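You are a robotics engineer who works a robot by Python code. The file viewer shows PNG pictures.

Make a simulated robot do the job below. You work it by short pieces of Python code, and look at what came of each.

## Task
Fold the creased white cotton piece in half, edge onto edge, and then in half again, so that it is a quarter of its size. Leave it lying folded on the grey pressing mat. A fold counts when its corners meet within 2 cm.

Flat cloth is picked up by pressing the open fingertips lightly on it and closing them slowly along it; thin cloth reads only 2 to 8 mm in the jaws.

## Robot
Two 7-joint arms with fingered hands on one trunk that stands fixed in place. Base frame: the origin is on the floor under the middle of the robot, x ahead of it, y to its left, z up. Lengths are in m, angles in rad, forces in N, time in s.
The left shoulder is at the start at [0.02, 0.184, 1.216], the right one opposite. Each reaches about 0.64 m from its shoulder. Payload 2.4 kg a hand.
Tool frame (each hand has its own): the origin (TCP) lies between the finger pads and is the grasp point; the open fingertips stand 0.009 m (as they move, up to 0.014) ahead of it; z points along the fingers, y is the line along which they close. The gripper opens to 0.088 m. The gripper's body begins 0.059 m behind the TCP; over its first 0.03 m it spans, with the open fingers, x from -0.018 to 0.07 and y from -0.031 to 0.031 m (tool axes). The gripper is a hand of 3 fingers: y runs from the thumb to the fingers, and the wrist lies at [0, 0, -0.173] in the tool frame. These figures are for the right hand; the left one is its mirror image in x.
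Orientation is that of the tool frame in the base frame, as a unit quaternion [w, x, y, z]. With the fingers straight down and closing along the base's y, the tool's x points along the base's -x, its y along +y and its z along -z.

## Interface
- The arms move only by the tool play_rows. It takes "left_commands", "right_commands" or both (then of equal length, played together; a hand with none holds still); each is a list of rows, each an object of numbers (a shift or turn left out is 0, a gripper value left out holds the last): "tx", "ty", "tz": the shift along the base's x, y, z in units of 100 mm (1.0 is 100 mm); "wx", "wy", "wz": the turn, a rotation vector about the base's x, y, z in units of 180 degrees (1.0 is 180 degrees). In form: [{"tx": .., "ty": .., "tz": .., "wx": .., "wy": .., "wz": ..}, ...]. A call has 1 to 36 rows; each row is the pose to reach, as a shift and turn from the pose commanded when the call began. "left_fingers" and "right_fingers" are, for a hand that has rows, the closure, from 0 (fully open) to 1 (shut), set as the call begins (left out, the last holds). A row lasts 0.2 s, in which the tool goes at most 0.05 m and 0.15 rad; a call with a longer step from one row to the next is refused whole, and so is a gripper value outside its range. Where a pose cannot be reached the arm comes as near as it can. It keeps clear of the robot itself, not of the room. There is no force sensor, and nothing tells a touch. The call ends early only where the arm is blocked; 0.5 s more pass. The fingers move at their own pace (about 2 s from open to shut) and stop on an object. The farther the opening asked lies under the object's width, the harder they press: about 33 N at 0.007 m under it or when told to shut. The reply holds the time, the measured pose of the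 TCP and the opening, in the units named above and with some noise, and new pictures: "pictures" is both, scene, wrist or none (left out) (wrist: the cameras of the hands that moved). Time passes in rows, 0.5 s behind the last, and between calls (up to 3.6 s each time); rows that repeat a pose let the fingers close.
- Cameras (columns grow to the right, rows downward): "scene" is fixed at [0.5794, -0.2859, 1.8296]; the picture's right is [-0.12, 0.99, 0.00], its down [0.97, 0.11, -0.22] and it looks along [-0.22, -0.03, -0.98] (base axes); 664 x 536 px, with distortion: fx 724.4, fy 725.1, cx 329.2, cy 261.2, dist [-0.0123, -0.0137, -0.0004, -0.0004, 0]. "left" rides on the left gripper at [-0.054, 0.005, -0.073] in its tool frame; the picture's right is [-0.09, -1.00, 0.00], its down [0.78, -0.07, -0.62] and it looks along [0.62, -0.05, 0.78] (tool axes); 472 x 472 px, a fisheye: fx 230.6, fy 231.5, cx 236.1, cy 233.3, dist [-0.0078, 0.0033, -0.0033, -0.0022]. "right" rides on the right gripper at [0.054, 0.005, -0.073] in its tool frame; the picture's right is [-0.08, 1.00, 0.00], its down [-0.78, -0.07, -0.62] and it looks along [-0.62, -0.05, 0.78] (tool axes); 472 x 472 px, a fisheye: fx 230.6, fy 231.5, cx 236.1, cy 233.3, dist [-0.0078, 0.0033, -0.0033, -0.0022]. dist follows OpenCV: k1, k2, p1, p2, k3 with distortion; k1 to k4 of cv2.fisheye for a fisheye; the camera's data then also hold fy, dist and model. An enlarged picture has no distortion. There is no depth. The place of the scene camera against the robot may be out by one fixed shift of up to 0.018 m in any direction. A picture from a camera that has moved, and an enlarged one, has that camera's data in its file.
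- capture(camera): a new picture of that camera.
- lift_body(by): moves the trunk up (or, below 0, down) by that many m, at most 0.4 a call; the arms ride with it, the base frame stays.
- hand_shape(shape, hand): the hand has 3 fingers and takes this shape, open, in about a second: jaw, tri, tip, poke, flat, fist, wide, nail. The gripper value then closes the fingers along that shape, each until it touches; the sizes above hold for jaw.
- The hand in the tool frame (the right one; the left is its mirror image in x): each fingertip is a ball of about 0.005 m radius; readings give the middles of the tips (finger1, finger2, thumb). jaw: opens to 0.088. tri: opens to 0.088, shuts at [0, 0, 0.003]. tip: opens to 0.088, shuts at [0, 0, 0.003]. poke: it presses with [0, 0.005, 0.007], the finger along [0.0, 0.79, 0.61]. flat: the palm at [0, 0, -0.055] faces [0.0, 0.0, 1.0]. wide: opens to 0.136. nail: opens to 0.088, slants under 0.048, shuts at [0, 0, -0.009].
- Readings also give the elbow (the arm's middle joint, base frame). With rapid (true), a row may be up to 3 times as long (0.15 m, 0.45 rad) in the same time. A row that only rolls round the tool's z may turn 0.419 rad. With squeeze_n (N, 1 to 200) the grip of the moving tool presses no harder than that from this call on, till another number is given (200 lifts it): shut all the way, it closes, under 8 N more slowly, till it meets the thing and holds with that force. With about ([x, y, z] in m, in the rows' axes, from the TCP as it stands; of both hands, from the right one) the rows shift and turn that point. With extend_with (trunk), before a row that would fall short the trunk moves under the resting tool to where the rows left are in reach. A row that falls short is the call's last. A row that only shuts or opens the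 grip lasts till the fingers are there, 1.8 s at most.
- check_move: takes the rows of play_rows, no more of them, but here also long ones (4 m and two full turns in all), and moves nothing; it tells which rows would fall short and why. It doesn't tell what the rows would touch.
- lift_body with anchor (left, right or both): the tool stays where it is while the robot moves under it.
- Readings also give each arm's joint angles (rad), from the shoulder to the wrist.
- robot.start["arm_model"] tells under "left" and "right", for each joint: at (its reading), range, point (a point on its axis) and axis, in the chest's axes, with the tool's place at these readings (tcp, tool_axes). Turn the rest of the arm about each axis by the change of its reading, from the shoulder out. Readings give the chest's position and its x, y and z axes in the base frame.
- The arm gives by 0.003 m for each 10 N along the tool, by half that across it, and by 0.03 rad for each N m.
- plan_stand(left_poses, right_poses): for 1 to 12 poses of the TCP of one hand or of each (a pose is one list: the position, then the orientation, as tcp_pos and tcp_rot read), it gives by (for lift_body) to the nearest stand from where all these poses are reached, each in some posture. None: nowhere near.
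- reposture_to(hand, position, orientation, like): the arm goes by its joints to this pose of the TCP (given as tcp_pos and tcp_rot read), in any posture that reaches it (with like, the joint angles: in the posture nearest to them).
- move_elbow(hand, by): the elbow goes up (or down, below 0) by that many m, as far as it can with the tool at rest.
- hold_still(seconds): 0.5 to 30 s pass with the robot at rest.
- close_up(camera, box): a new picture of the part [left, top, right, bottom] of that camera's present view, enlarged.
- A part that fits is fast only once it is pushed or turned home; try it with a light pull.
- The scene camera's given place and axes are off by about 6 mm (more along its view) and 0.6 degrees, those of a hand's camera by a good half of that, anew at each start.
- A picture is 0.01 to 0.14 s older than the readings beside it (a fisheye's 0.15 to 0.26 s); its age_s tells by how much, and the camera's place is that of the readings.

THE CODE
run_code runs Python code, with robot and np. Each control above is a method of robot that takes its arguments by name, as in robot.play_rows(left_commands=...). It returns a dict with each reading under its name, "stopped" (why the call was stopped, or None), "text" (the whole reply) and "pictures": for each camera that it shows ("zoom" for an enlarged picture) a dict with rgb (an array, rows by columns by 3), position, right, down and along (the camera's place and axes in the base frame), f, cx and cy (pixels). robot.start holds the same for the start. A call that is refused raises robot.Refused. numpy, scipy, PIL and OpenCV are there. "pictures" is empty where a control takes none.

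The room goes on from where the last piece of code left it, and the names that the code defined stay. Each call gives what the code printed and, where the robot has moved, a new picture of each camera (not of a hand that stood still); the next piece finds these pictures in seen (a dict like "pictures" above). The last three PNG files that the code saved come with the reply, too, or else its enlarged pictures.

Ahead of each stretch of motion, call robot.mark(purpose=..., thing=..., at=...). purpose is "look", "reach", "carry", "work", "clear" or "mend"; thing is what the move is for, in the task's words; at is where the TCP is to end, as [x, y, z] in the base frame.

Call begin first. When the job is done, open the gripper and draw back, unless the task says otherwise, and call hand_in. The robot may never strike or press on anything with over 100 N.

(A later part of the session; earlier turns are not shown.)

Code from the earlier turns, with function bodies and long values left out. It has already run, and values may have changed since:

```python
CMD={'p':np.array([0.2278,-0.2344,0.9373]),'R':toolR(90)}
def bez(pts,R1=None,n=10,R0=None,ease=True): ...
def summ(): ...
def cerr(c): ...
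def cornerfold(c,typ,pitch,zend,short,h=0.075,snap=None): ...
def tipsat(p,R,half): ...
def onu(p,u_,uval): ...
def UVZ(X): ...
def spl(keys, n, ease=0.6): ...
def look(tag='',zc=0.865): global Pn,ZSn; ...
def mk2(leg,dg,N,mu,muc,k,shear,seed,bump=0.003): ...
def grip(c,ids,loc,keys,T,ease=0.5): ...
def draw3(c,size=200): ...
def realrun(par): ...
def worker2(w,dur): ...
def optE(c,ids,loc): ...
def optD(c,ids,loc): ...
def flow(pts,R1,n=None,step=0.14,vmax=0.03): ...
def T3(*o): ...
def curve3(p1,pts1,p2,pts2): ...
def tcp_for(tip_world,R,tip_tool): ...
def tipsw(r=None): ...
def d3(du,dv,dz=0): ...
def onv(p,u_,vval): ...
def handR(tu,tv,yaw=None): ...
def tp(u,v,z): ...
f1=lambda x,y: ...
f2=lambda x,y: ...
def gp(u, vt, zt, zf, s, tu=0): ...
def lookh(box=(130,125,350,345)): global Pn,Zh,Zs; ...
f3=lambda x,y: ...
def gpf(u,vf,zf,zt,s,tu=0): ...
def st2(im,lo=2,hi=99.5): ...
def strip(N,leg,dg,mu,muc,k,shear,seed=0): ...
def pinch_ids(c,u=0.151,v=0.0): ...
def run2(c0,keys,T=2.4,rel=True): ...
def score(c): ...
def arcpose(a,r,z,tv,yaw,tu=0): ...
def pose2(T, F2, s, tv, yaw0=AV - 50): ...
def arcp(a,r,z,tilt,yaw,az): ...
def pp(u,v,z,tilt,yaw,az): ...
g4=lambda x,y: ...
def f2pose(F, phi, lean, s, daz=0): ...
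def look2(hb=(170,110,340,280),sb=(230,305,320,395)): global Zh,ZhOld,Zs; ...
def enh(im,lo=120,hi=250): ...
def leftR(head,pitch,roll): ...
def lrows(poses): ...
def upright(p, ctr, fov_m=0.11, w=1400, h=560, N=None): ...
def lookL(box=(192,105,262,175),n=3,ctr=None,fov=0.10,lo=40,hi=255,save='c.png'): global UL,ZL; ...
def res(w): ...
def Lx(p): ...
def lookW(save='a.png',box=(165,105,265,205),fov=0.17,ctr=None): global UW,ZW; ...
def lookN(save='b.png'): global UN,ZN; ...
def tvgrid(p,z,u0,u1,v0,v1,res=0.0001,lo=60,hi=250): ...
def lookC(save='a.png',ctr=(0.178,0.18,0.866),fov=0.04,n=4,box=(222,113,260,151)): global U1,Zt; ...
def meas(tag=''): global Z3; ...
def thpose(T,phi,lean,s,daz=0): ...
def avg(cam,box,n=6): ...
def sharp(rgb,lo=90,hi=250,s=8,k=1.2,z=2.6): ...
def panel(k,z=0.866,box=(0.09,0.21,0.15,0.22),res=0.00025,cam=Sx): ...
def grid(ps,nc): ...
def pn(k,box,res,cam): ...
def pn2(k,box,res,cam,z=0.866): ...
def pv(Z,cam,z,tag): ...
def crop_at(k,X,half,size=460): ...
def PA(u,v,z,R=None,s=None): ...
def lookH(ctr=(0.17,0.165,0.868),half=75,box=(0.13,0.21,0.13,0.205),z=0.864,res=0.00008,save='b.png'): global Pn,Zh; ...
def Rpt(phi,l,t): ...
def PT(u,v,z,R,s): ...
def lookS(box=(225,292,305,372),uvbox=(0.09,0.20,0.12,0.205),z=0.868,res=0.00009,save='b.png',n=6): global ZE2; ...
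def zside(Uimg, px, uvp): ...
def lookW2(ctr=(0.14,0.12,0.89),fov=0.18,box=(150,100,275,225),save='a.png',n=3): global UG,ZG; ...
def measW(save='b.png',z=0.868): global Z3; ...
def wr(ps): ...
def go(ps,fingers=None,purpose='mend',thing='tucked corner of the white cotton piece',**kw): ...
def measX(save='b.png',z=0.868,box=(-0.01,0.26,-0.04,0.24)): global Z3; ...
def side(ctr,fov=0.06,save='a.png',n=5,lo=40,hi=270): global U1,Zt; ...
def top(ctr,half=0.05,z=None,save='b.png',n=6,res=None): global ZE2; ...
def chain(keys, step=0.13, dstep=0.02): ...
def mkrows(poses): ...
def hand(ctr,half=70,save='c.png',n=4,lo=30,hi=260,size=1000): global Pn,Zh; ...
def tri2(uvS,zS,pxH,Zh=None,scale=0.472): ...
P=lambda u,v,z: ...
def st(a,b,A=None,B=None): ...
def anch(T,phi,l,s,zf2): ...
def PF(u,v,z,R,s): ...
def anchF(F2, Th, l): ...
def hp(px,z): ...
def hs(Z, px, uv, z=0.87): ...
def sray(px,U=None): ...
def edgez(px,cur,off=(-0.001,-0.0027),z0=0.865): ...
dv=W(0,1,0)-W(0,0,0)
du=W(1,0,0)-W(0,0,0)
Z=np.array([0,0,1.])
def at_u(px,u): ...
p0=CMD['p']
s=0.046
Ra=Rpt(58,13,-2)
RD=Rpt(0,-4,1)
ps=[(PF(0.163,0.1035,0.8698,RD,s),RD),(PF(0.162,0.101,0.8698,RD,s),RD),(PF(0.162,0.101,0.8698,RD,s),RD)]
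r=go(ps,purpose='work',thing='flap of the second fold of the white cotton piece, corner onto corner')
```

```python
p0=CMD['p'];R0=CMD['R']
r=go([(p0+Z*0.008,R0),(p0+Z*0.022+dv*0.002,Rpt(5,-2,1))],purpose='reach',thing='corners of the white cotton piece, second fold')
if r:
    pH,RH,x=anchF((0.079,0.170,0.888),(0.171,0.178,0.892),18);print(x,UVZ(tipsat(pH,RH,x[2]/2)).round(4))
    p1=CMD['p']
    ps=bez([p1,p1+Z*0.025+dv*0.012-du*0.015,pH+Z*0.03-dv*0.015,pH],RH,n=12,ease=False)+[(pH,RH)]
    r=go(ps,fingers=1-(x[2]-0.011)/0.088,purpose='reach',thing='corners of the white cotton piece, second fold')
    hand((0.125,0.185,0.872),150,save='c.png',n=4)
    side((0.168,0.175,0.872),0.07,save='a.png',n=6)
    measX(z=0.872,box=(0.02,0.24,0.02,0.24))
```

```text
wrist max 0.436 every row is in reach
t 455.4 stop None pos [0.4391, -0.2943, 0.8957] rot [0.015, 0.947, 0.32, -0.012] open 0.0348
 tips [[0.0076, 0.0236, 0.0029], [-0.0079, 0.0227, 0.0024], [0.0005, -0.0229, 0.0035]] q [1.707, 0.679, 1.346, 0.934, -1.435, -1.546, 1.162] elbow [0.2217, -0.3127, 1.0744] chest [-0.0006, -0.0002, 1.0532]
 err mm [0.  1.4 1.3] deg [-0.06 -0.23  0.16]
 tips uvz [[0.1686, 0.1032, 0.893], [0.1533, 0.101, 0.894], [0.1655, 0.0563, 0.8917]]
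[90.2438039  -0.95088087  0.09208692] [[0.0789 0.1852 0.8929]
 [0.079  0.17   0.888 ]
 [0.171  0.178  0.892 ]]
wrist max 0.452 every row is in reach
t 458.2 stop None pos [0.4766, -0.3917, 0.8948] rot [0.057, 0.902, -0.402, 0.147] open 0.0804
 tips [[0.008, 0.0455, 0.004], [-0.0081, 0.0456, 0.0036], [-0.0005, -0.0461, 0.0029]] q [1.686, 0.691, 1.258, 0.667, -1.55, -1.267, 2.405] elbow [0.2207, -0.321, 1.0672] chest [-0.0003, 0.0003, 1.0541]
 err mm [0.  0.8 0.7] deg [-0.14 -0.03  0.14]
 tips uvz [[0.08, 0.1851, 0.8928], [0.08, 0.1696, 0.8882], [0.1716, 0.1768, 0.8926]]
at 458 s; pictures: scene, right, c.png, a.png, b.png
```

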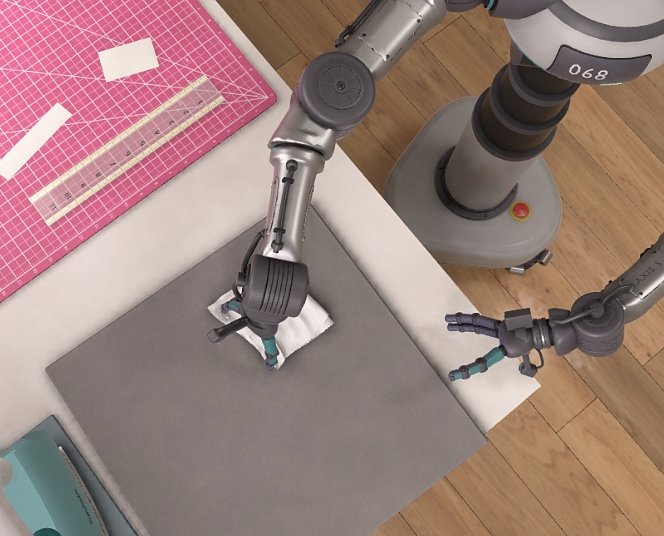

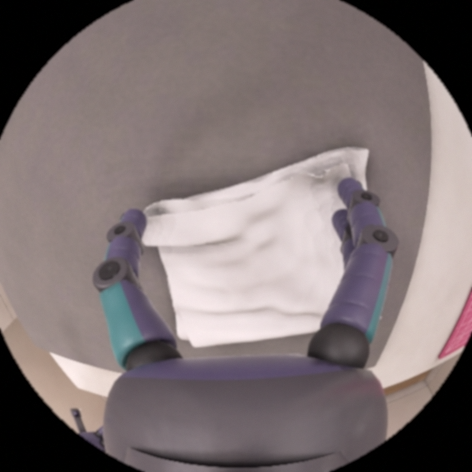

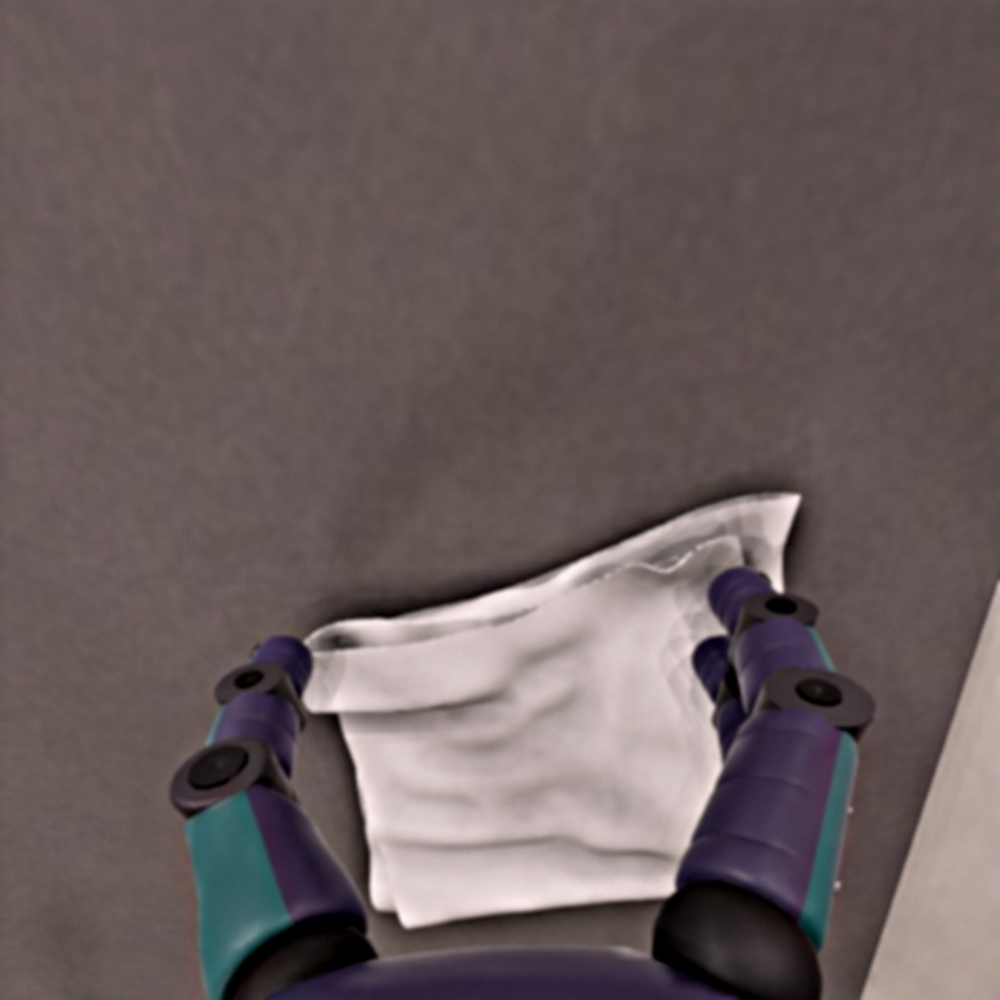

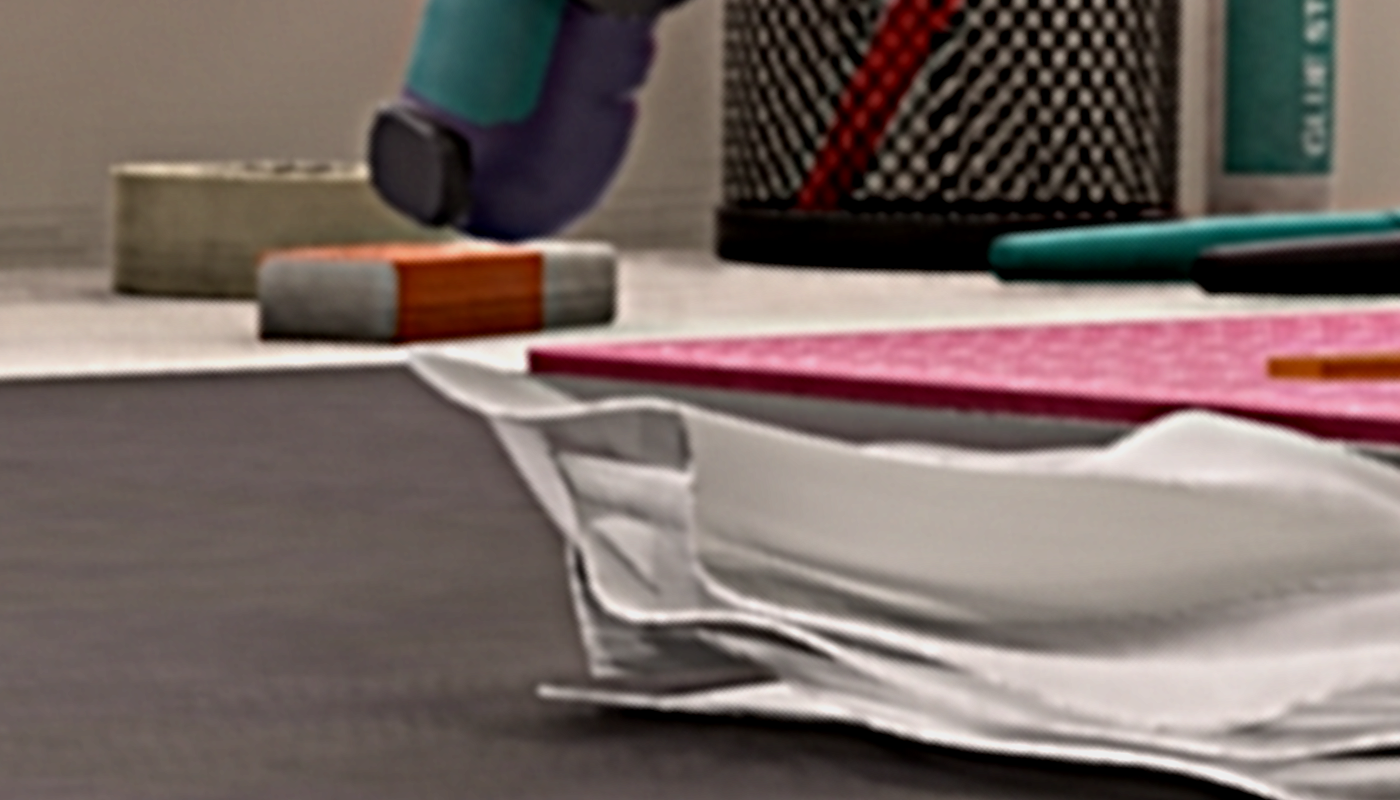

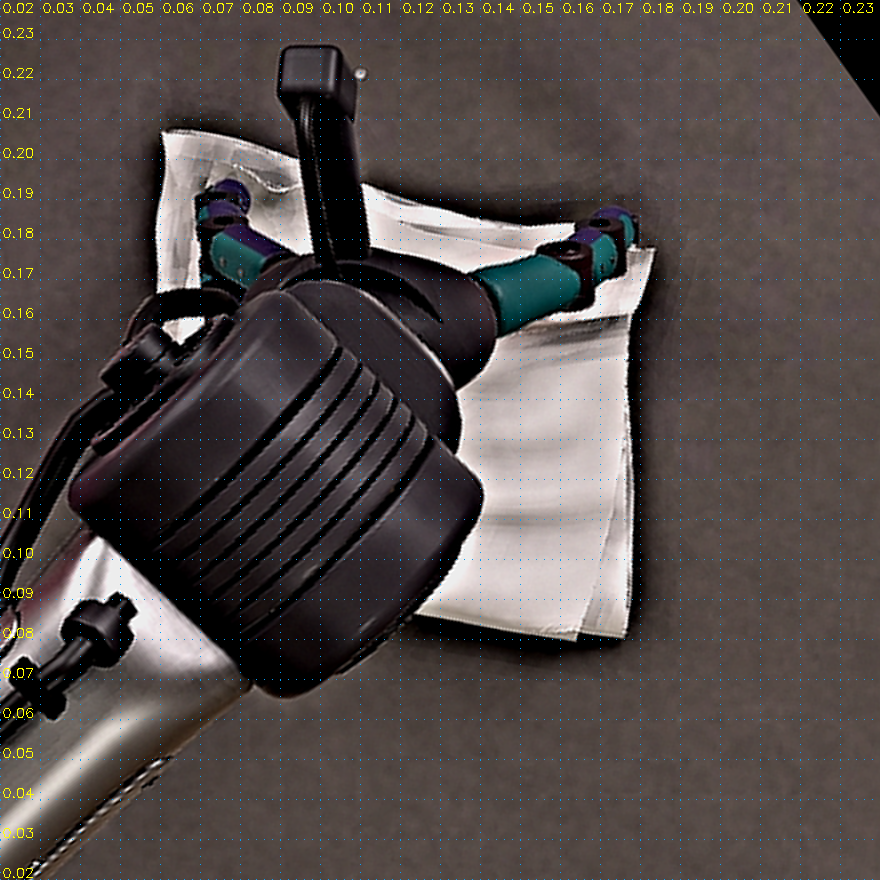

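```python
ps=[]
for F2_,TH_ in [((0.0775,0.170,0.882),(0.1695,0.177,0.8865)),((0.0765,0.170,0.8775),(0.1685,0.176,0.8815)),((0.0765,0.170,0.875),(0.168,0.1745,0.878)),((0.0765,0.170,0.875),(0.168,0.1745,0.878))]:
    p,R,x=anchF(F2_,TH_,18);ps.append((p,R))
print(x)
r=go(ps,purpose='work',thing='corners of the white cotton piece, pressing them together')
if r:
    side((0.168,0.175,0.868),0.05,save='a.png',n=8)
    measX(z=0.872,box=(0.02,0.24,0.02,0.24))
```

```text
[88.05153416 -0.33125558  0.09130991]
wrist max 0.451 every row is in reach
t 459.0 stop None pos [0.4752, -0.394, 0.8804] rot [0.061, 0.909, -0.386, 0.146] open 0.0804
 tips [[0.008, 0.0455, 0.004], [-0.0081, 0.0456, 0.0036], [-0.0005, -0.0461, 0.0029]] q [1.667, 0.716, 1.244, 0.714, -1.553, -1.232, 2.396] elbow [0.2175, -0.3207, 1.0635] chest [-0.0002, 0.0003, 1.0541]
 err mm [ 1.7 -1.  -0.2] deg [-0.31  0.02 -0.15]
 tips uvz [[0.0777, 0.1873, 0.879], [0.0771, 0.1719, 0.8744], [0.169, 0.1761, 0.8776]]
at 459 s; pictures: scene, right, a.png, b.png
```

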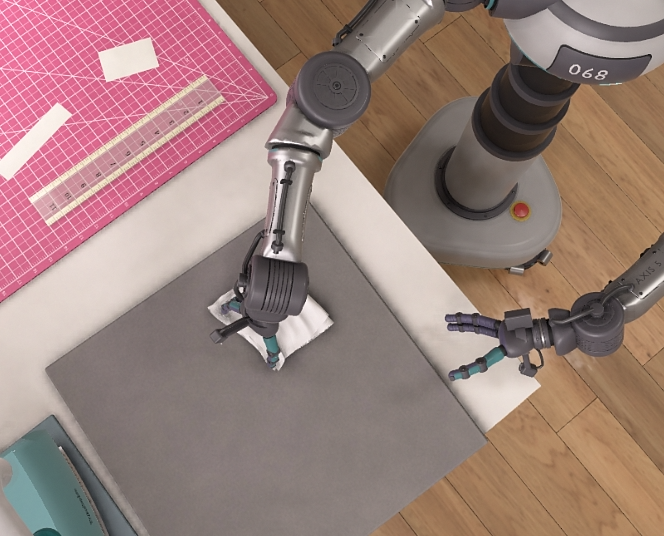

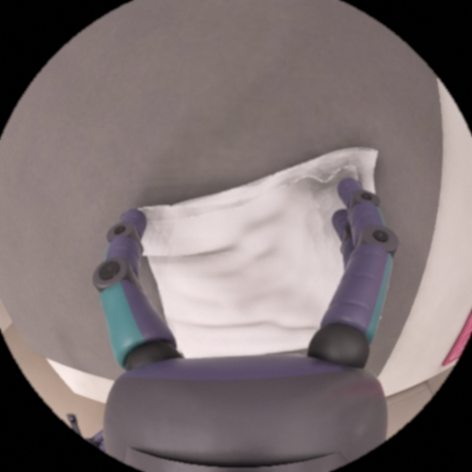

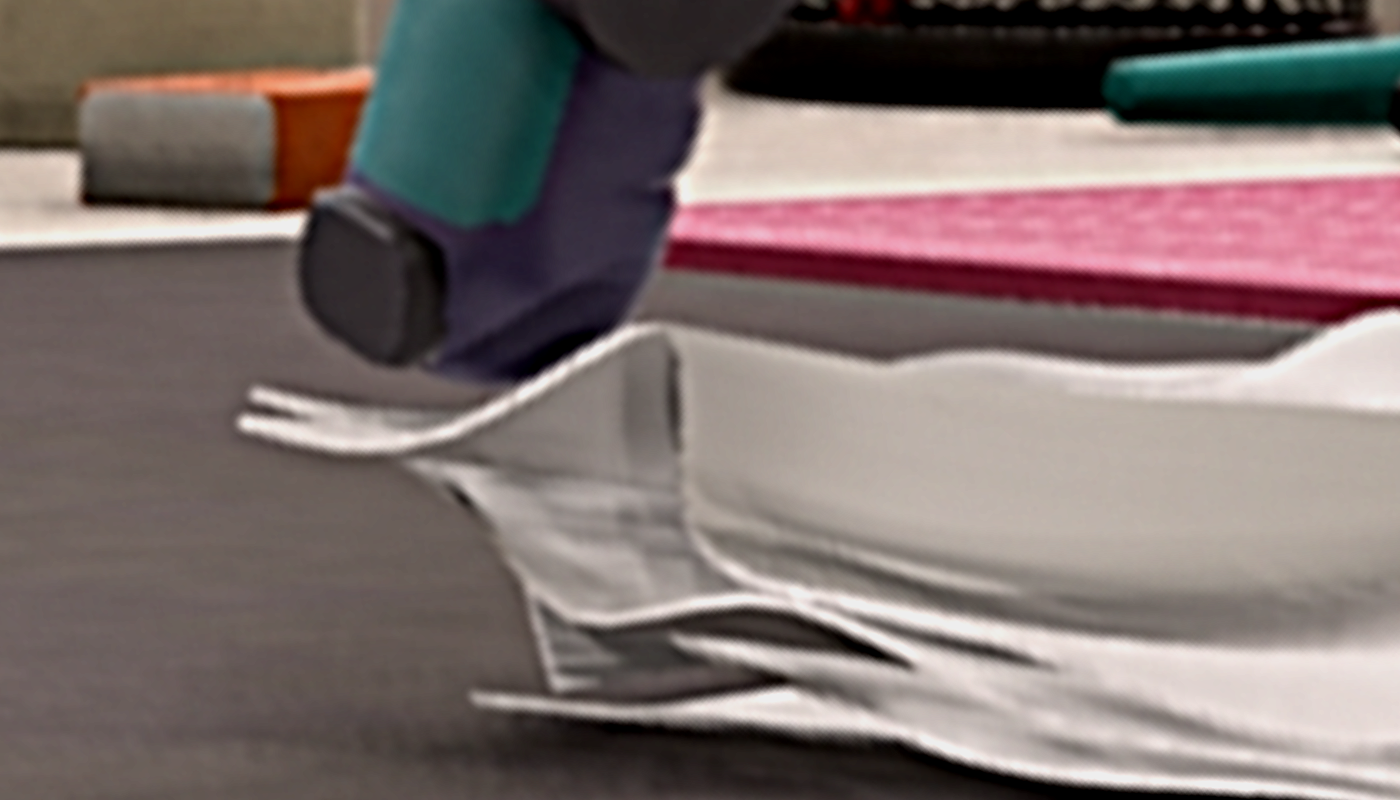

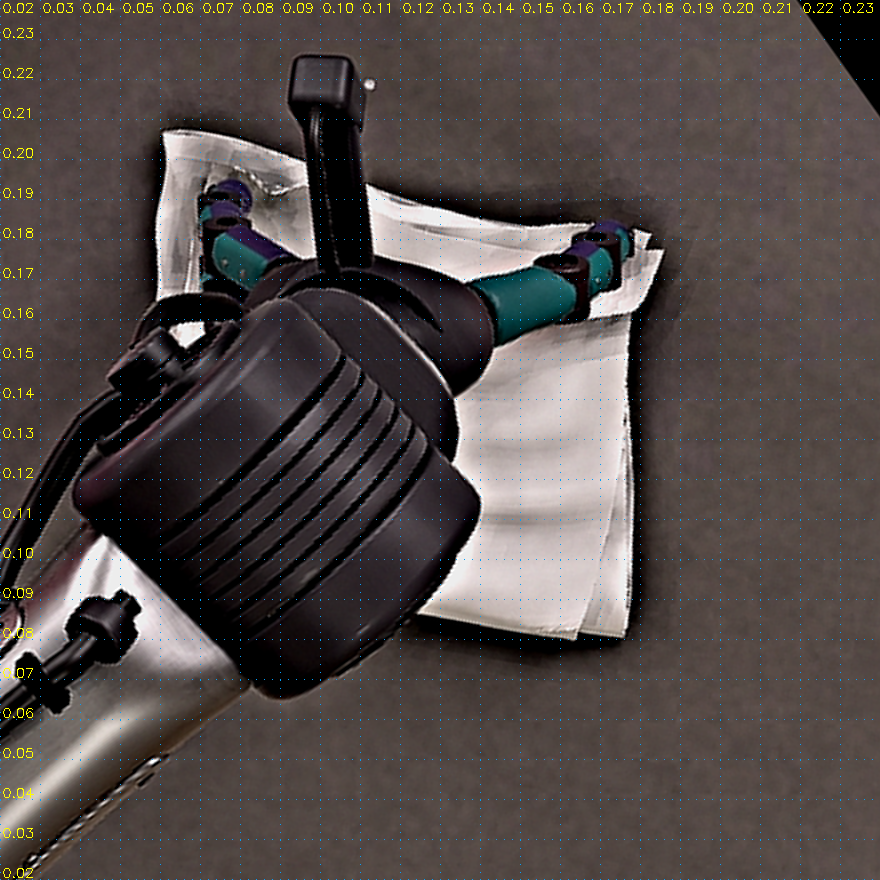

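```python
measX(z=0.872,box=(0.02,0.24,0.02,0.24))
side((0.168,0.175,0.868),0.06)
hand((0.17,0.175,0.868),90)
print(UVZ(tipsw()).round(4))
```

```text
[[0.0777 0.1873 0.879 ]
 [0.0771 0.1719 0.8744]
 [0.169  0.1761 0.8776]]
at 459 s; pictures: b.png, a.png, c.png
```

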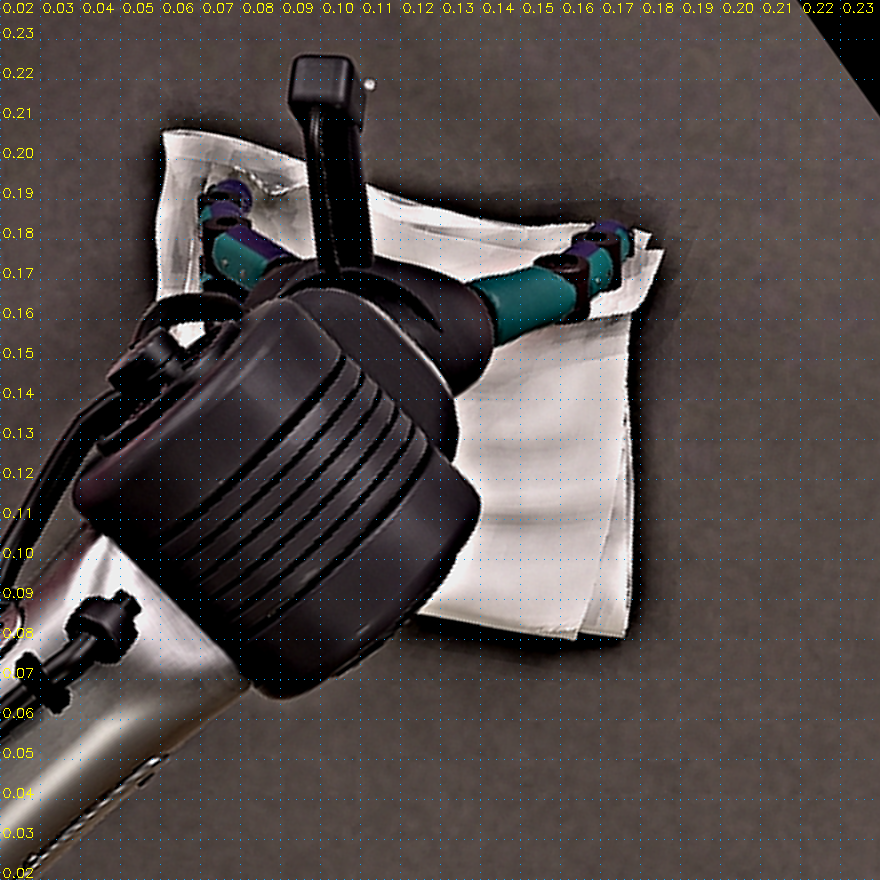

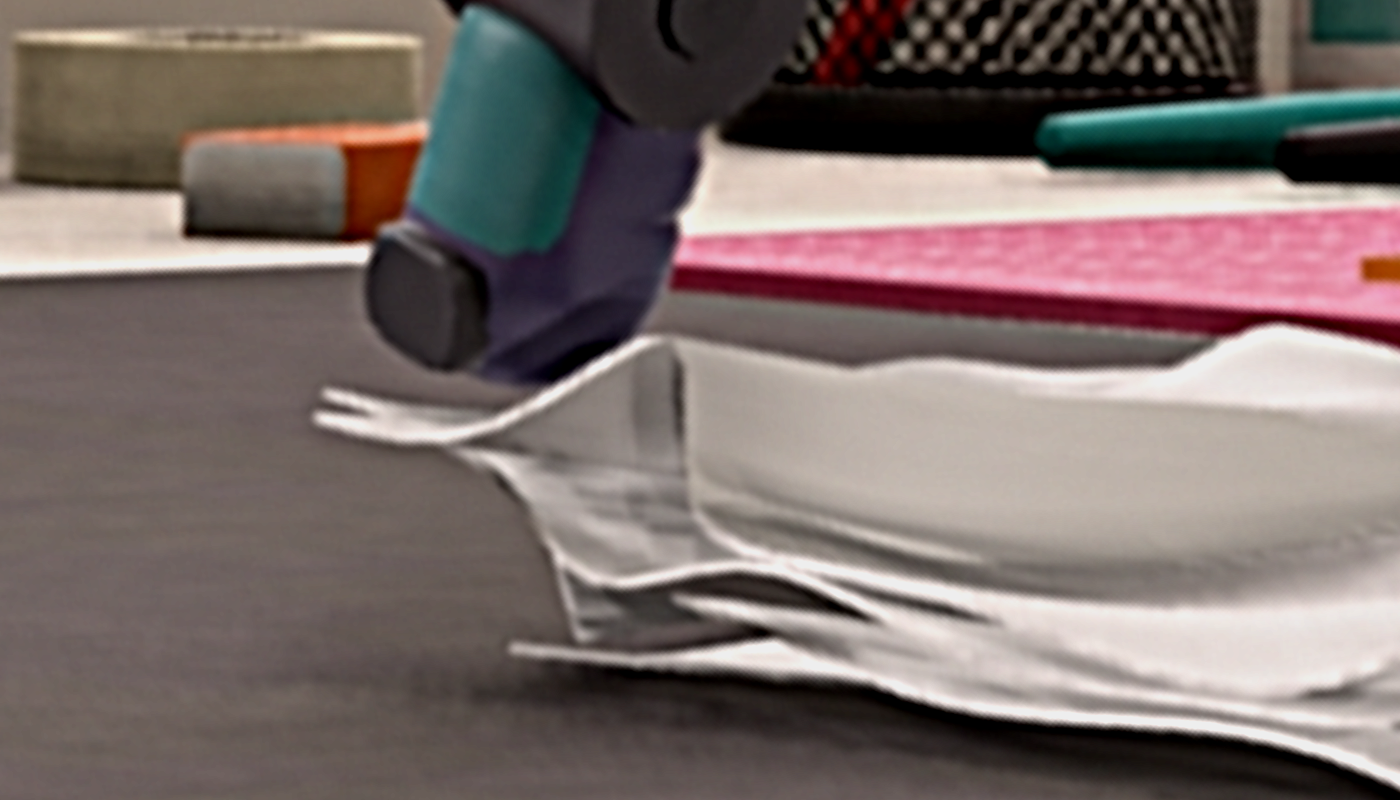

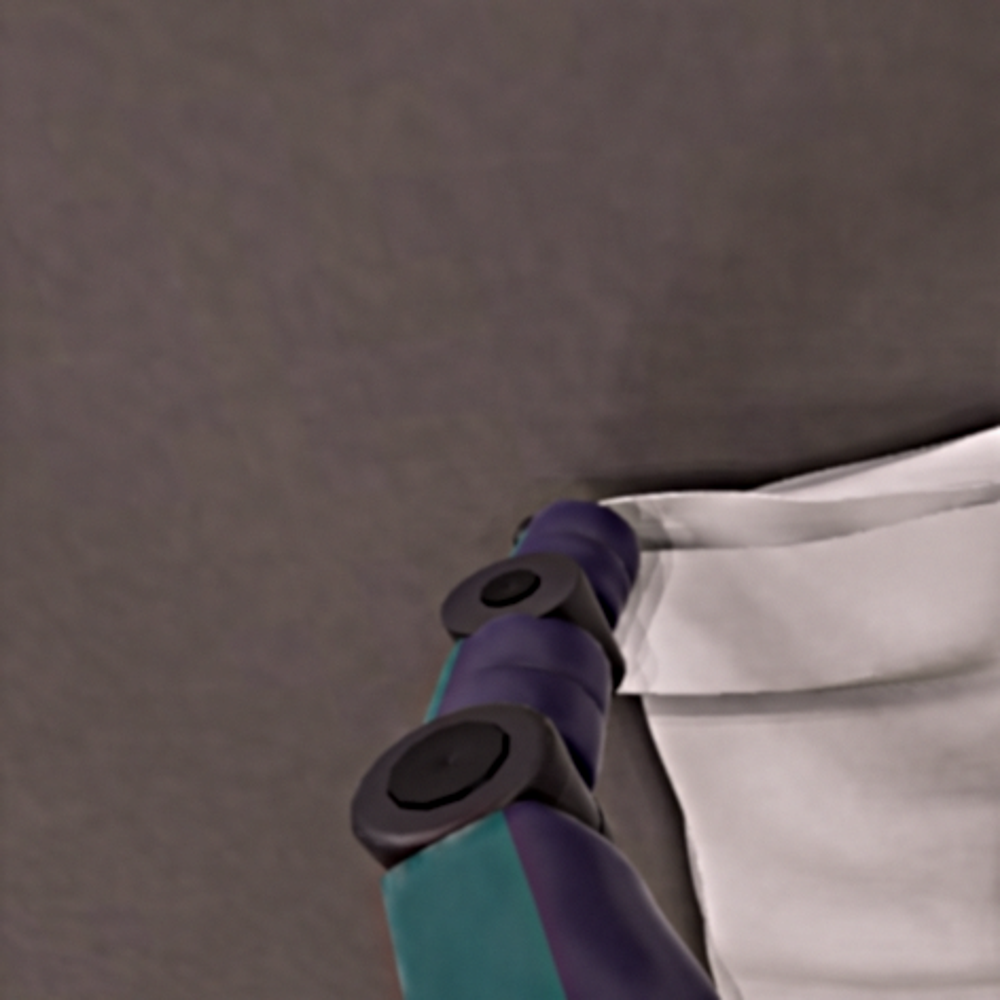

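```python
p1,R1,x1=anchF((0.0758,0.1735,0.8725),(0.167,0.1705,0.8735),18)
print(x1)
ps=bez([CMD['p'],p1],R1,4);ps.append(ps[-1])
r=go(ps,purpose='work',thing='white cotton piece: press the folded corners flat')
measX(z=0.872,box=(0.02,0.24,0.02,0.24))
side((0.168,0.175,0.868),0.06)
```

```text
[83.33302242  0.92771266  0.09090347]
wrist max 0.449 every row is in reach
t 460.2 stop None pos [0.4738, -0.391, 0.8765] rot [0.062, 0.925, -0.346, 0.144] open 0.0804
 tips [[0.008, 0.0455, 0.004], [-0.0081, 0.0456, 0.0036], [-0.0005, -0.0461, 0.0029]] q [1.662, 0.724, 1.241, 0.726, -1.546, -1.218, 2.316] elbow [0.2151, -0.3255, 1.0647] chest [-0.0002, 0.0002, 1.0541]
 err mm [ 0.9  2.1 -0.6] deg [ 0.04 -0.06 -0.02]
 tips uvz [[0.0797, 0.188, 0.8759], [0.0777, 0.1727, 0.8713], [0.1697, 0.169, 0.8729]]
at 460 s; pictures: scene, right, b.png, a.png
```

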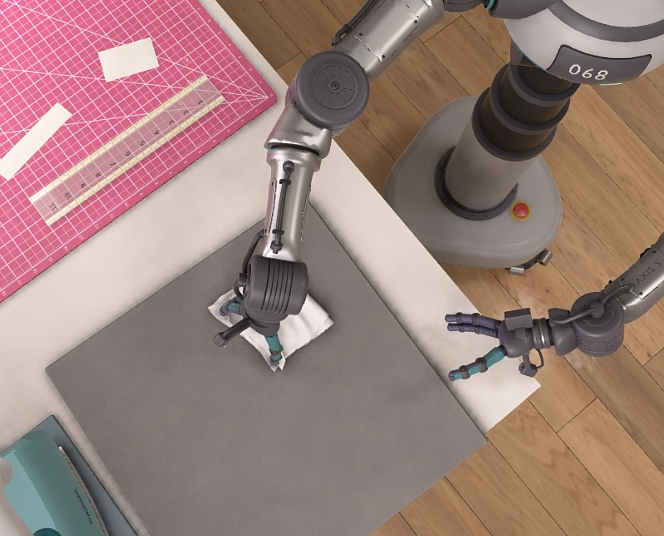

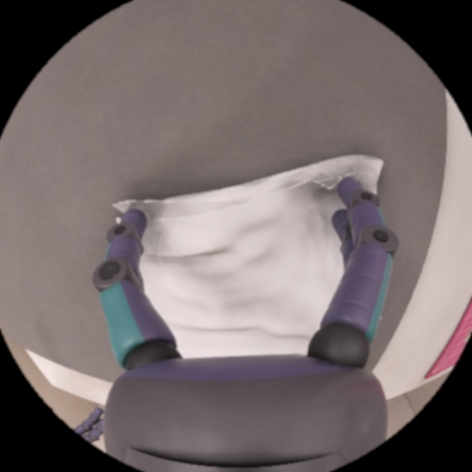

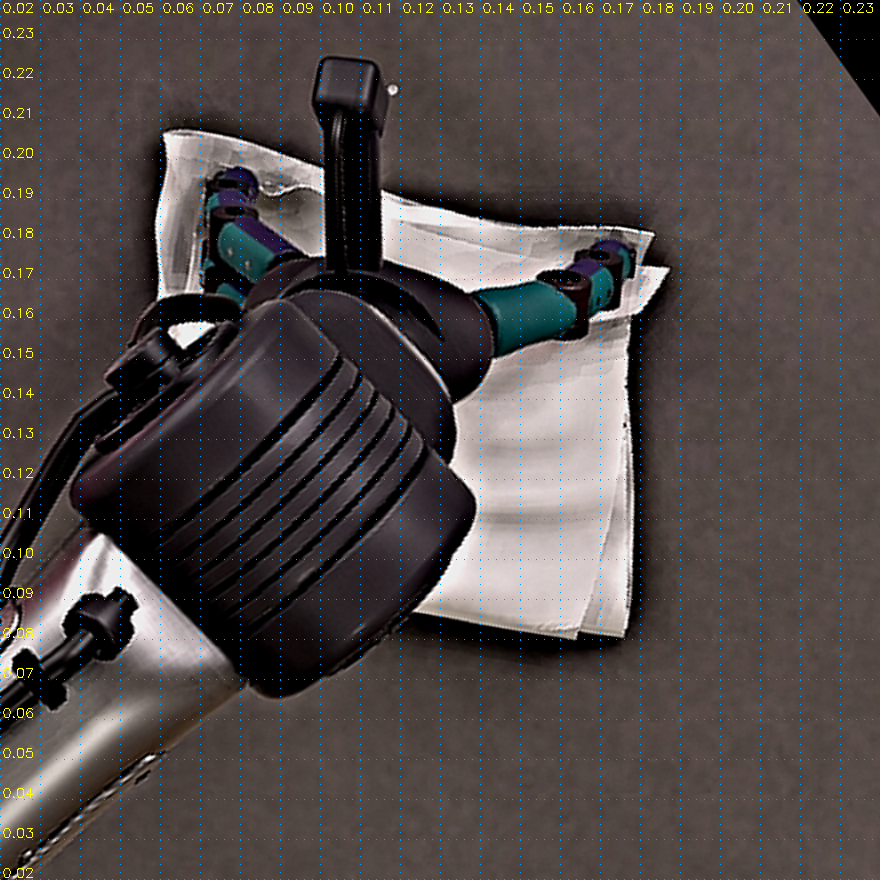

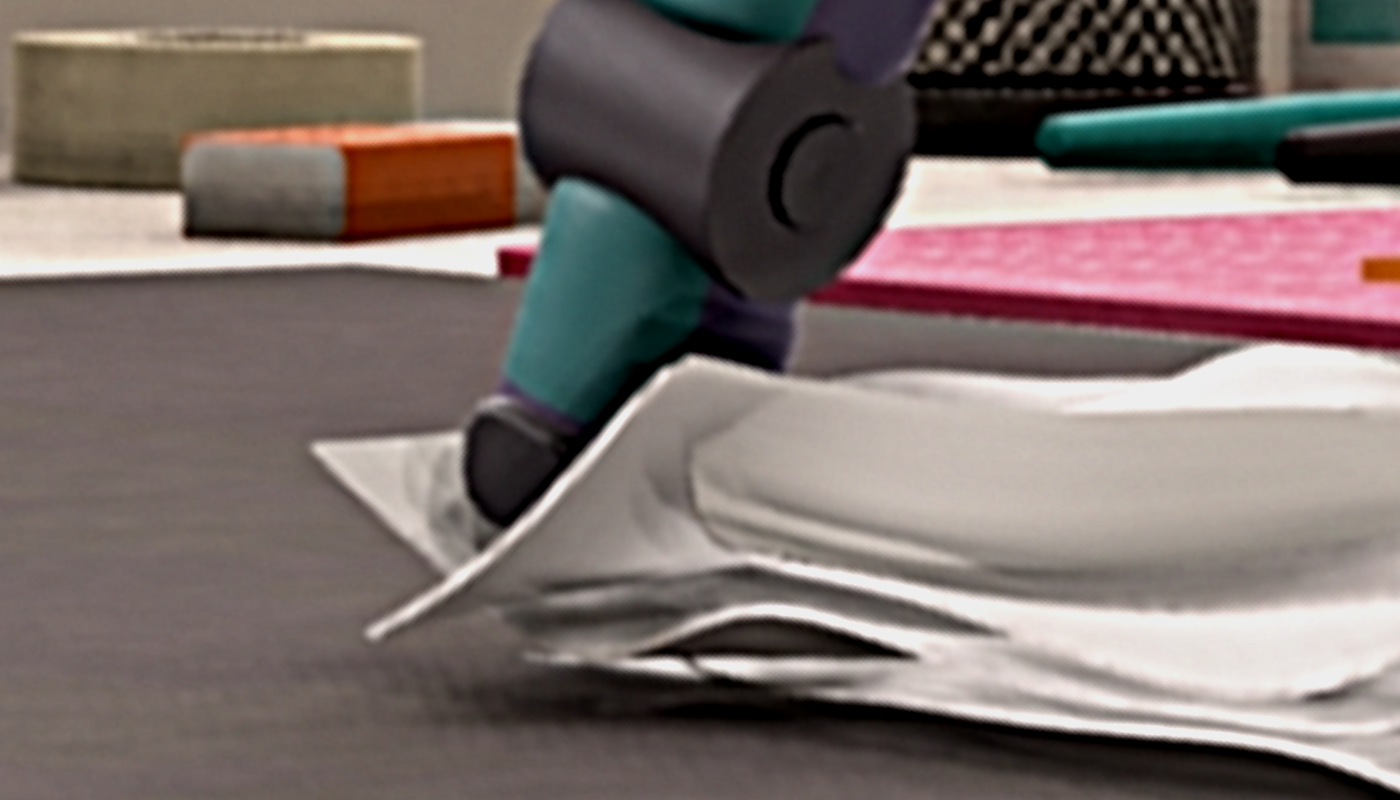

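```python
p1,R1,x1=anchF((0.0708,0.1755,0.8722),(0.162,0.1705,0.8728),18)
print(x1)
ps=bez([CMD['p'],p1],R1,4);ps.append(ps[-1])
r=go(ps,purpose='work',thing='white cotton piece: smooth the flap so the corners meet')
measX(z=0.872,box=(0.02,0.24,0.02,0.24))
side((0.168,0.175,0.868),0.06)
```

```text
[82.0835977   1.178652    0.09098791]
wrist max 0.449 every row is in reach
t 461.3 stop None pos [0.4697, -0.3969, 0.8777] rot [0.065, 0.928, -0.337, 0.146] open 0.0804
 tips [[0.008, 0.0455, 0.004], [-0.0081, 0.0456, 0.0036], [-0.0005, -0.0461, 0.0029]] q [1.672, 0.756, 1.232, 0.768, -1.555, -1.208, 2.309] elbow [0.2113, -0.3312, 1.0664] chest [-0.0003, 0.0002, 1.0541]
 err mm [-0.2  0.2  1.1] deg [-0.3  -0.2  -0.24]
 tips uvz [[0.073, 0.1904, 0.8774], [0.0707, 0.1751, 0.8727], [0.1626, 0.1698, 0.8738]]
at 461 s; pictures: scene, right, b.png, a.png
```

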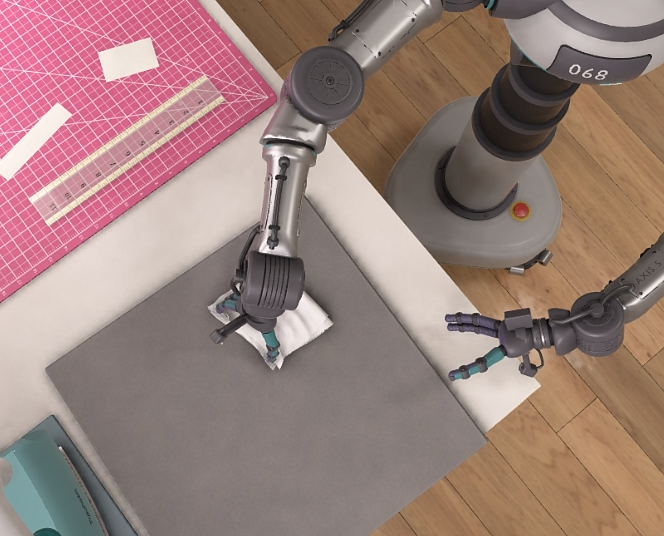

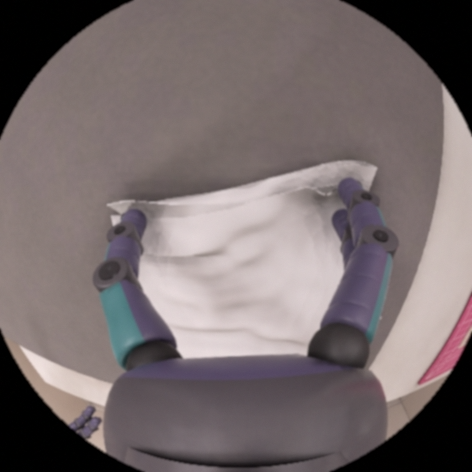

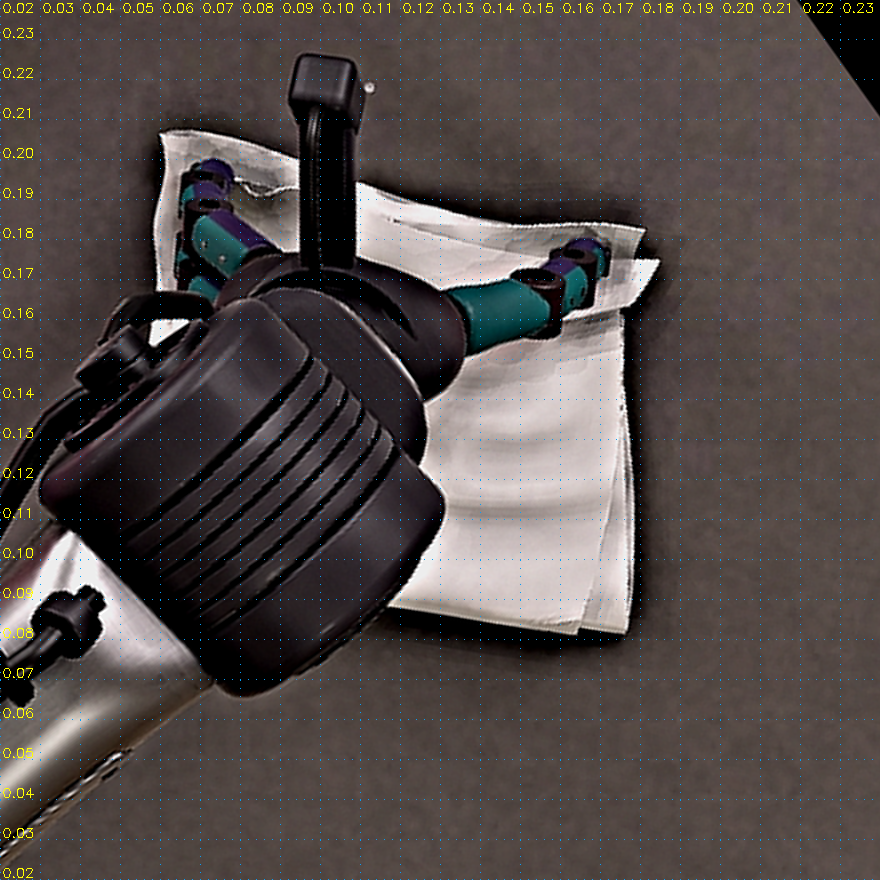

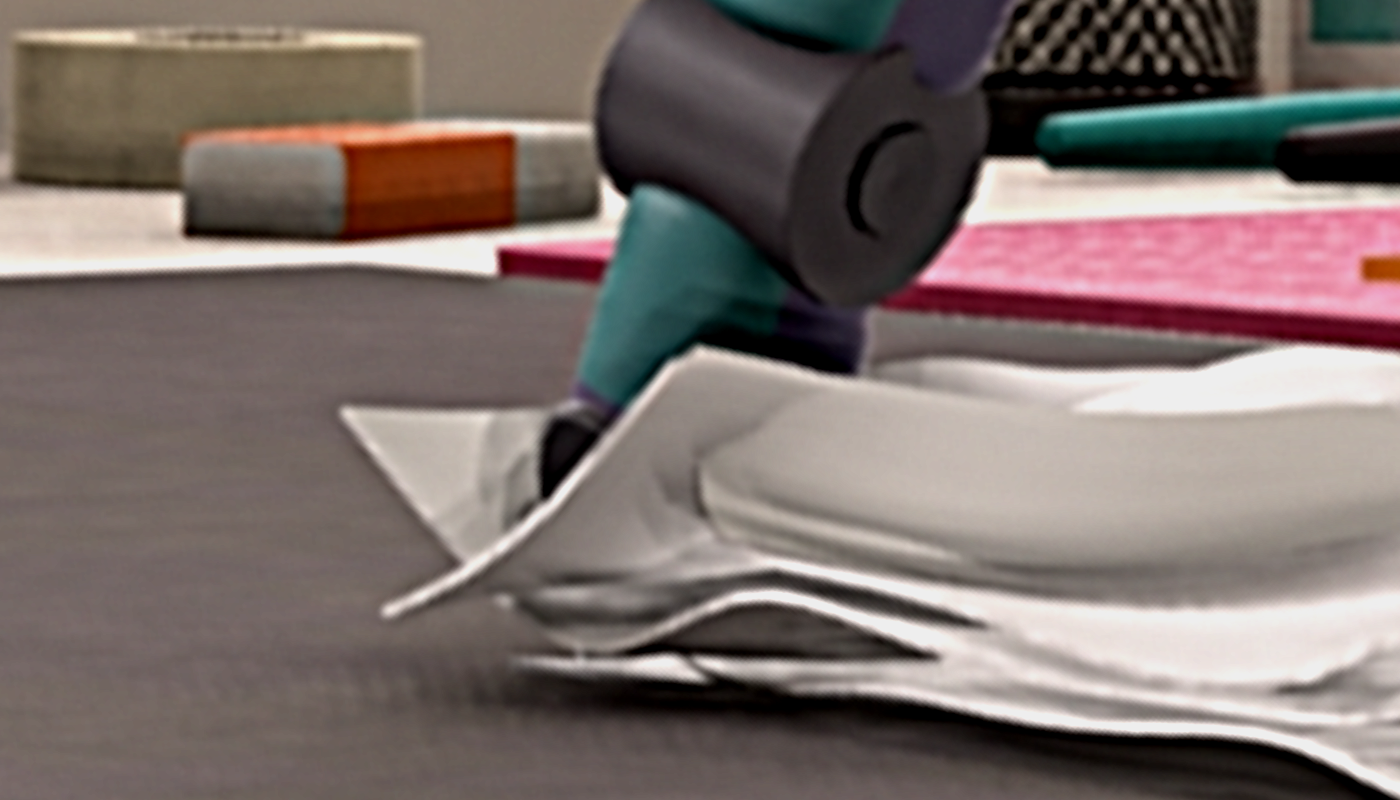

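```python
p1,R1,x1=anchF((0.0703,0.1758,0.8702),(0.1615,0.1703,0.8708),18)
p2,R2,x2=anchF((0.0668,0.1778,0.8700),(0.1578,0.1695,0.8706),18)
print(x1,x2)
ps=bez([CMD['p'],p1],R1,2,ease=False)+bez([p1,p2],R2,3,R0=R1,ease=False);ps.append(ps[-1])
r=go(ps,purpose='work',thing='white cotton piece: smooth the flap so the corners meet')
measX(z=0.872,box=(0.02,0.24,0.02,0.24))
side((0.168,0.175,0.868),0.06)
```

```text
[81.77202069  1.17827861  0.09101676] [80.01234997  1.17812225  0.09102884]
wrist max 0.447 every row is in reach
t 462.6 stop None pos [0.468, -0.4001, 0.8733] rot [0.062, 0.935, -0.319, 0.146] open 0.0805
 tips [[0.008, 0.0455, 0.004], [-0.0081, 0.0456, 0.0036], [-0.0005, -0.0461, 0.0029]] q [1.667, 0.773, 1.23, 0.78, -1.548, -1.192, 2.264] elbow [0.2082, -0.3333, 1.0618] chest [-0.0003, 0.0003, 1.0541]
 err mm [ 0.6  0.2 -1.1] deg [-0.22 -0.08 -0.07]
 tips uvz [[0.0702, 0.1933, 0.873], [0.0673, 0.1782, 0.8684], [0.1589, 0.1693, 0.8693]]
at 463 s; pictures: scene, b.png, a.png
```

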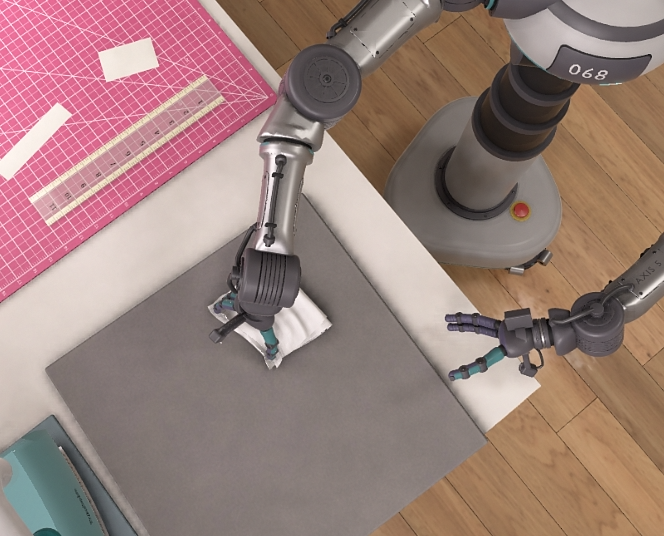

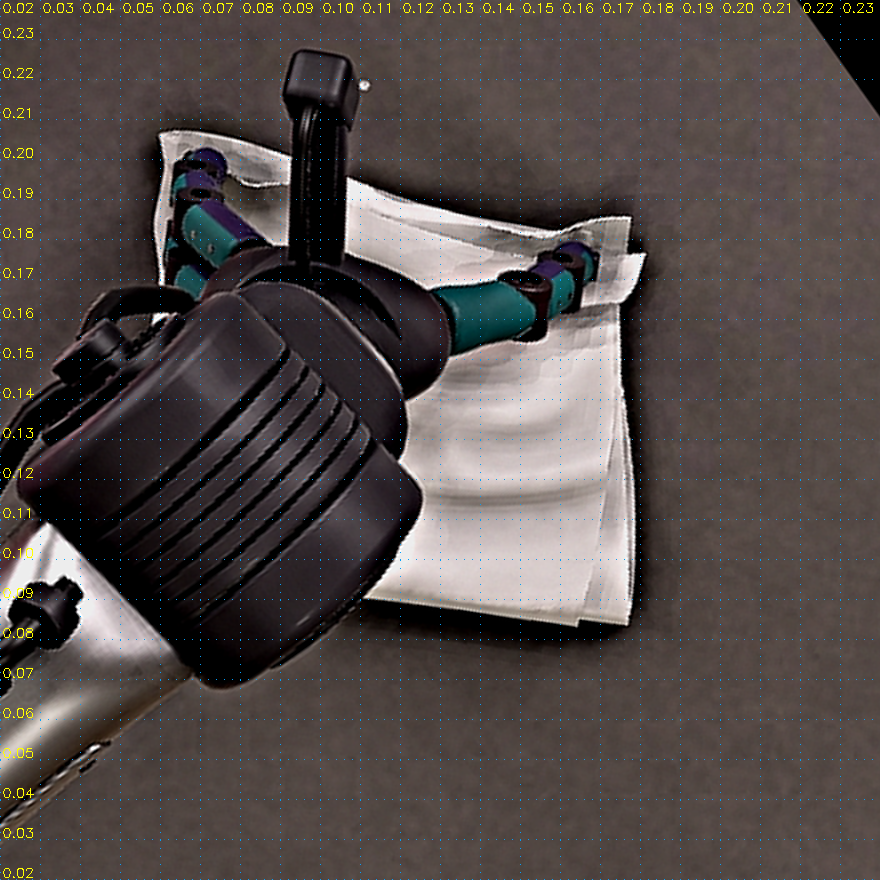

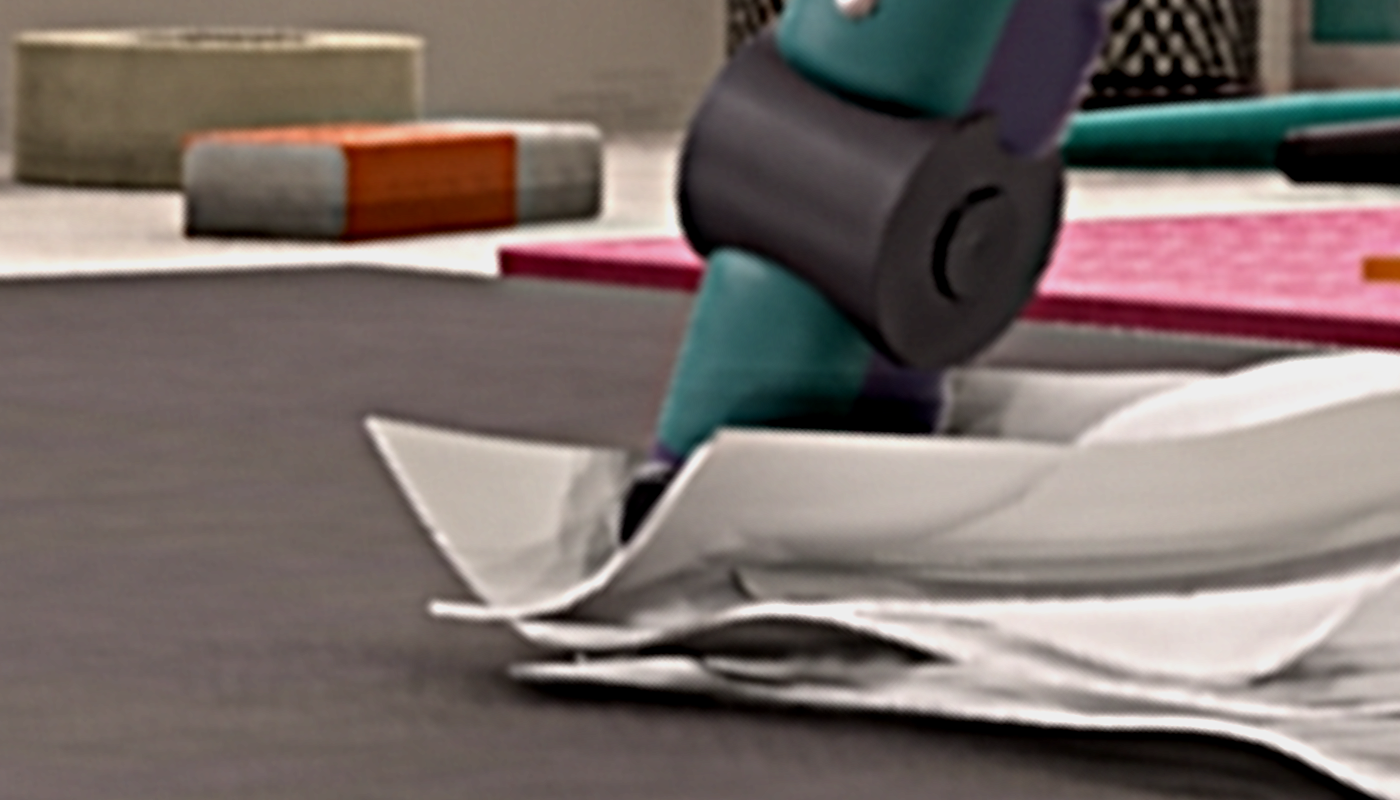

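```python
p1,R1,x1=anchF((0.0668,0.1778,0.8702),(0.1571,0.1648,0.8712),18)
print(x1)
ps=bez([CMD['p'],p1],R1,3,ease=False);ps.append(ps[-1])
r=go(ps,purpose='work',thing='white cotton piece: smooth the flap so the corners meet')
measX(z=0.872,box=(0.02,0.24,0.02,0.24))
side((0.168,0.175,0.868),0.06)
```

```text
[77.0238338   0.92790069  0.09088504]
wrist max 0.445 every row is in reach
t 463.9 stop None pos [0.4658, -0.3976, 0.8761] rot [0.058, 0.943, -0.293, 0.148] open 0.0805
 tips [[0.008, 0.0455, 0.004], [-0.0081, 0.0456, 0.0036], [-0.0005, -0.0461, 0.0029]] q [1.646, 0.813, 1.314, 0.84, -1.607, -1.211, 2.232] elbow [0.2032, -0.3416, 1.0606] chest [-0.0003, 0.0003, 1.0541]
 err mm [0.2 1.1 1.3] deg [-0.44  0.01  0.09]
 tips uvz [[0.0712, 0.1923, 0.8758], [0.0675, 0.1774, 0.8712], [0.1585, 0.1634, 0.8721]]
at 464 s; pictures: scene, right, b.png, a.png
```

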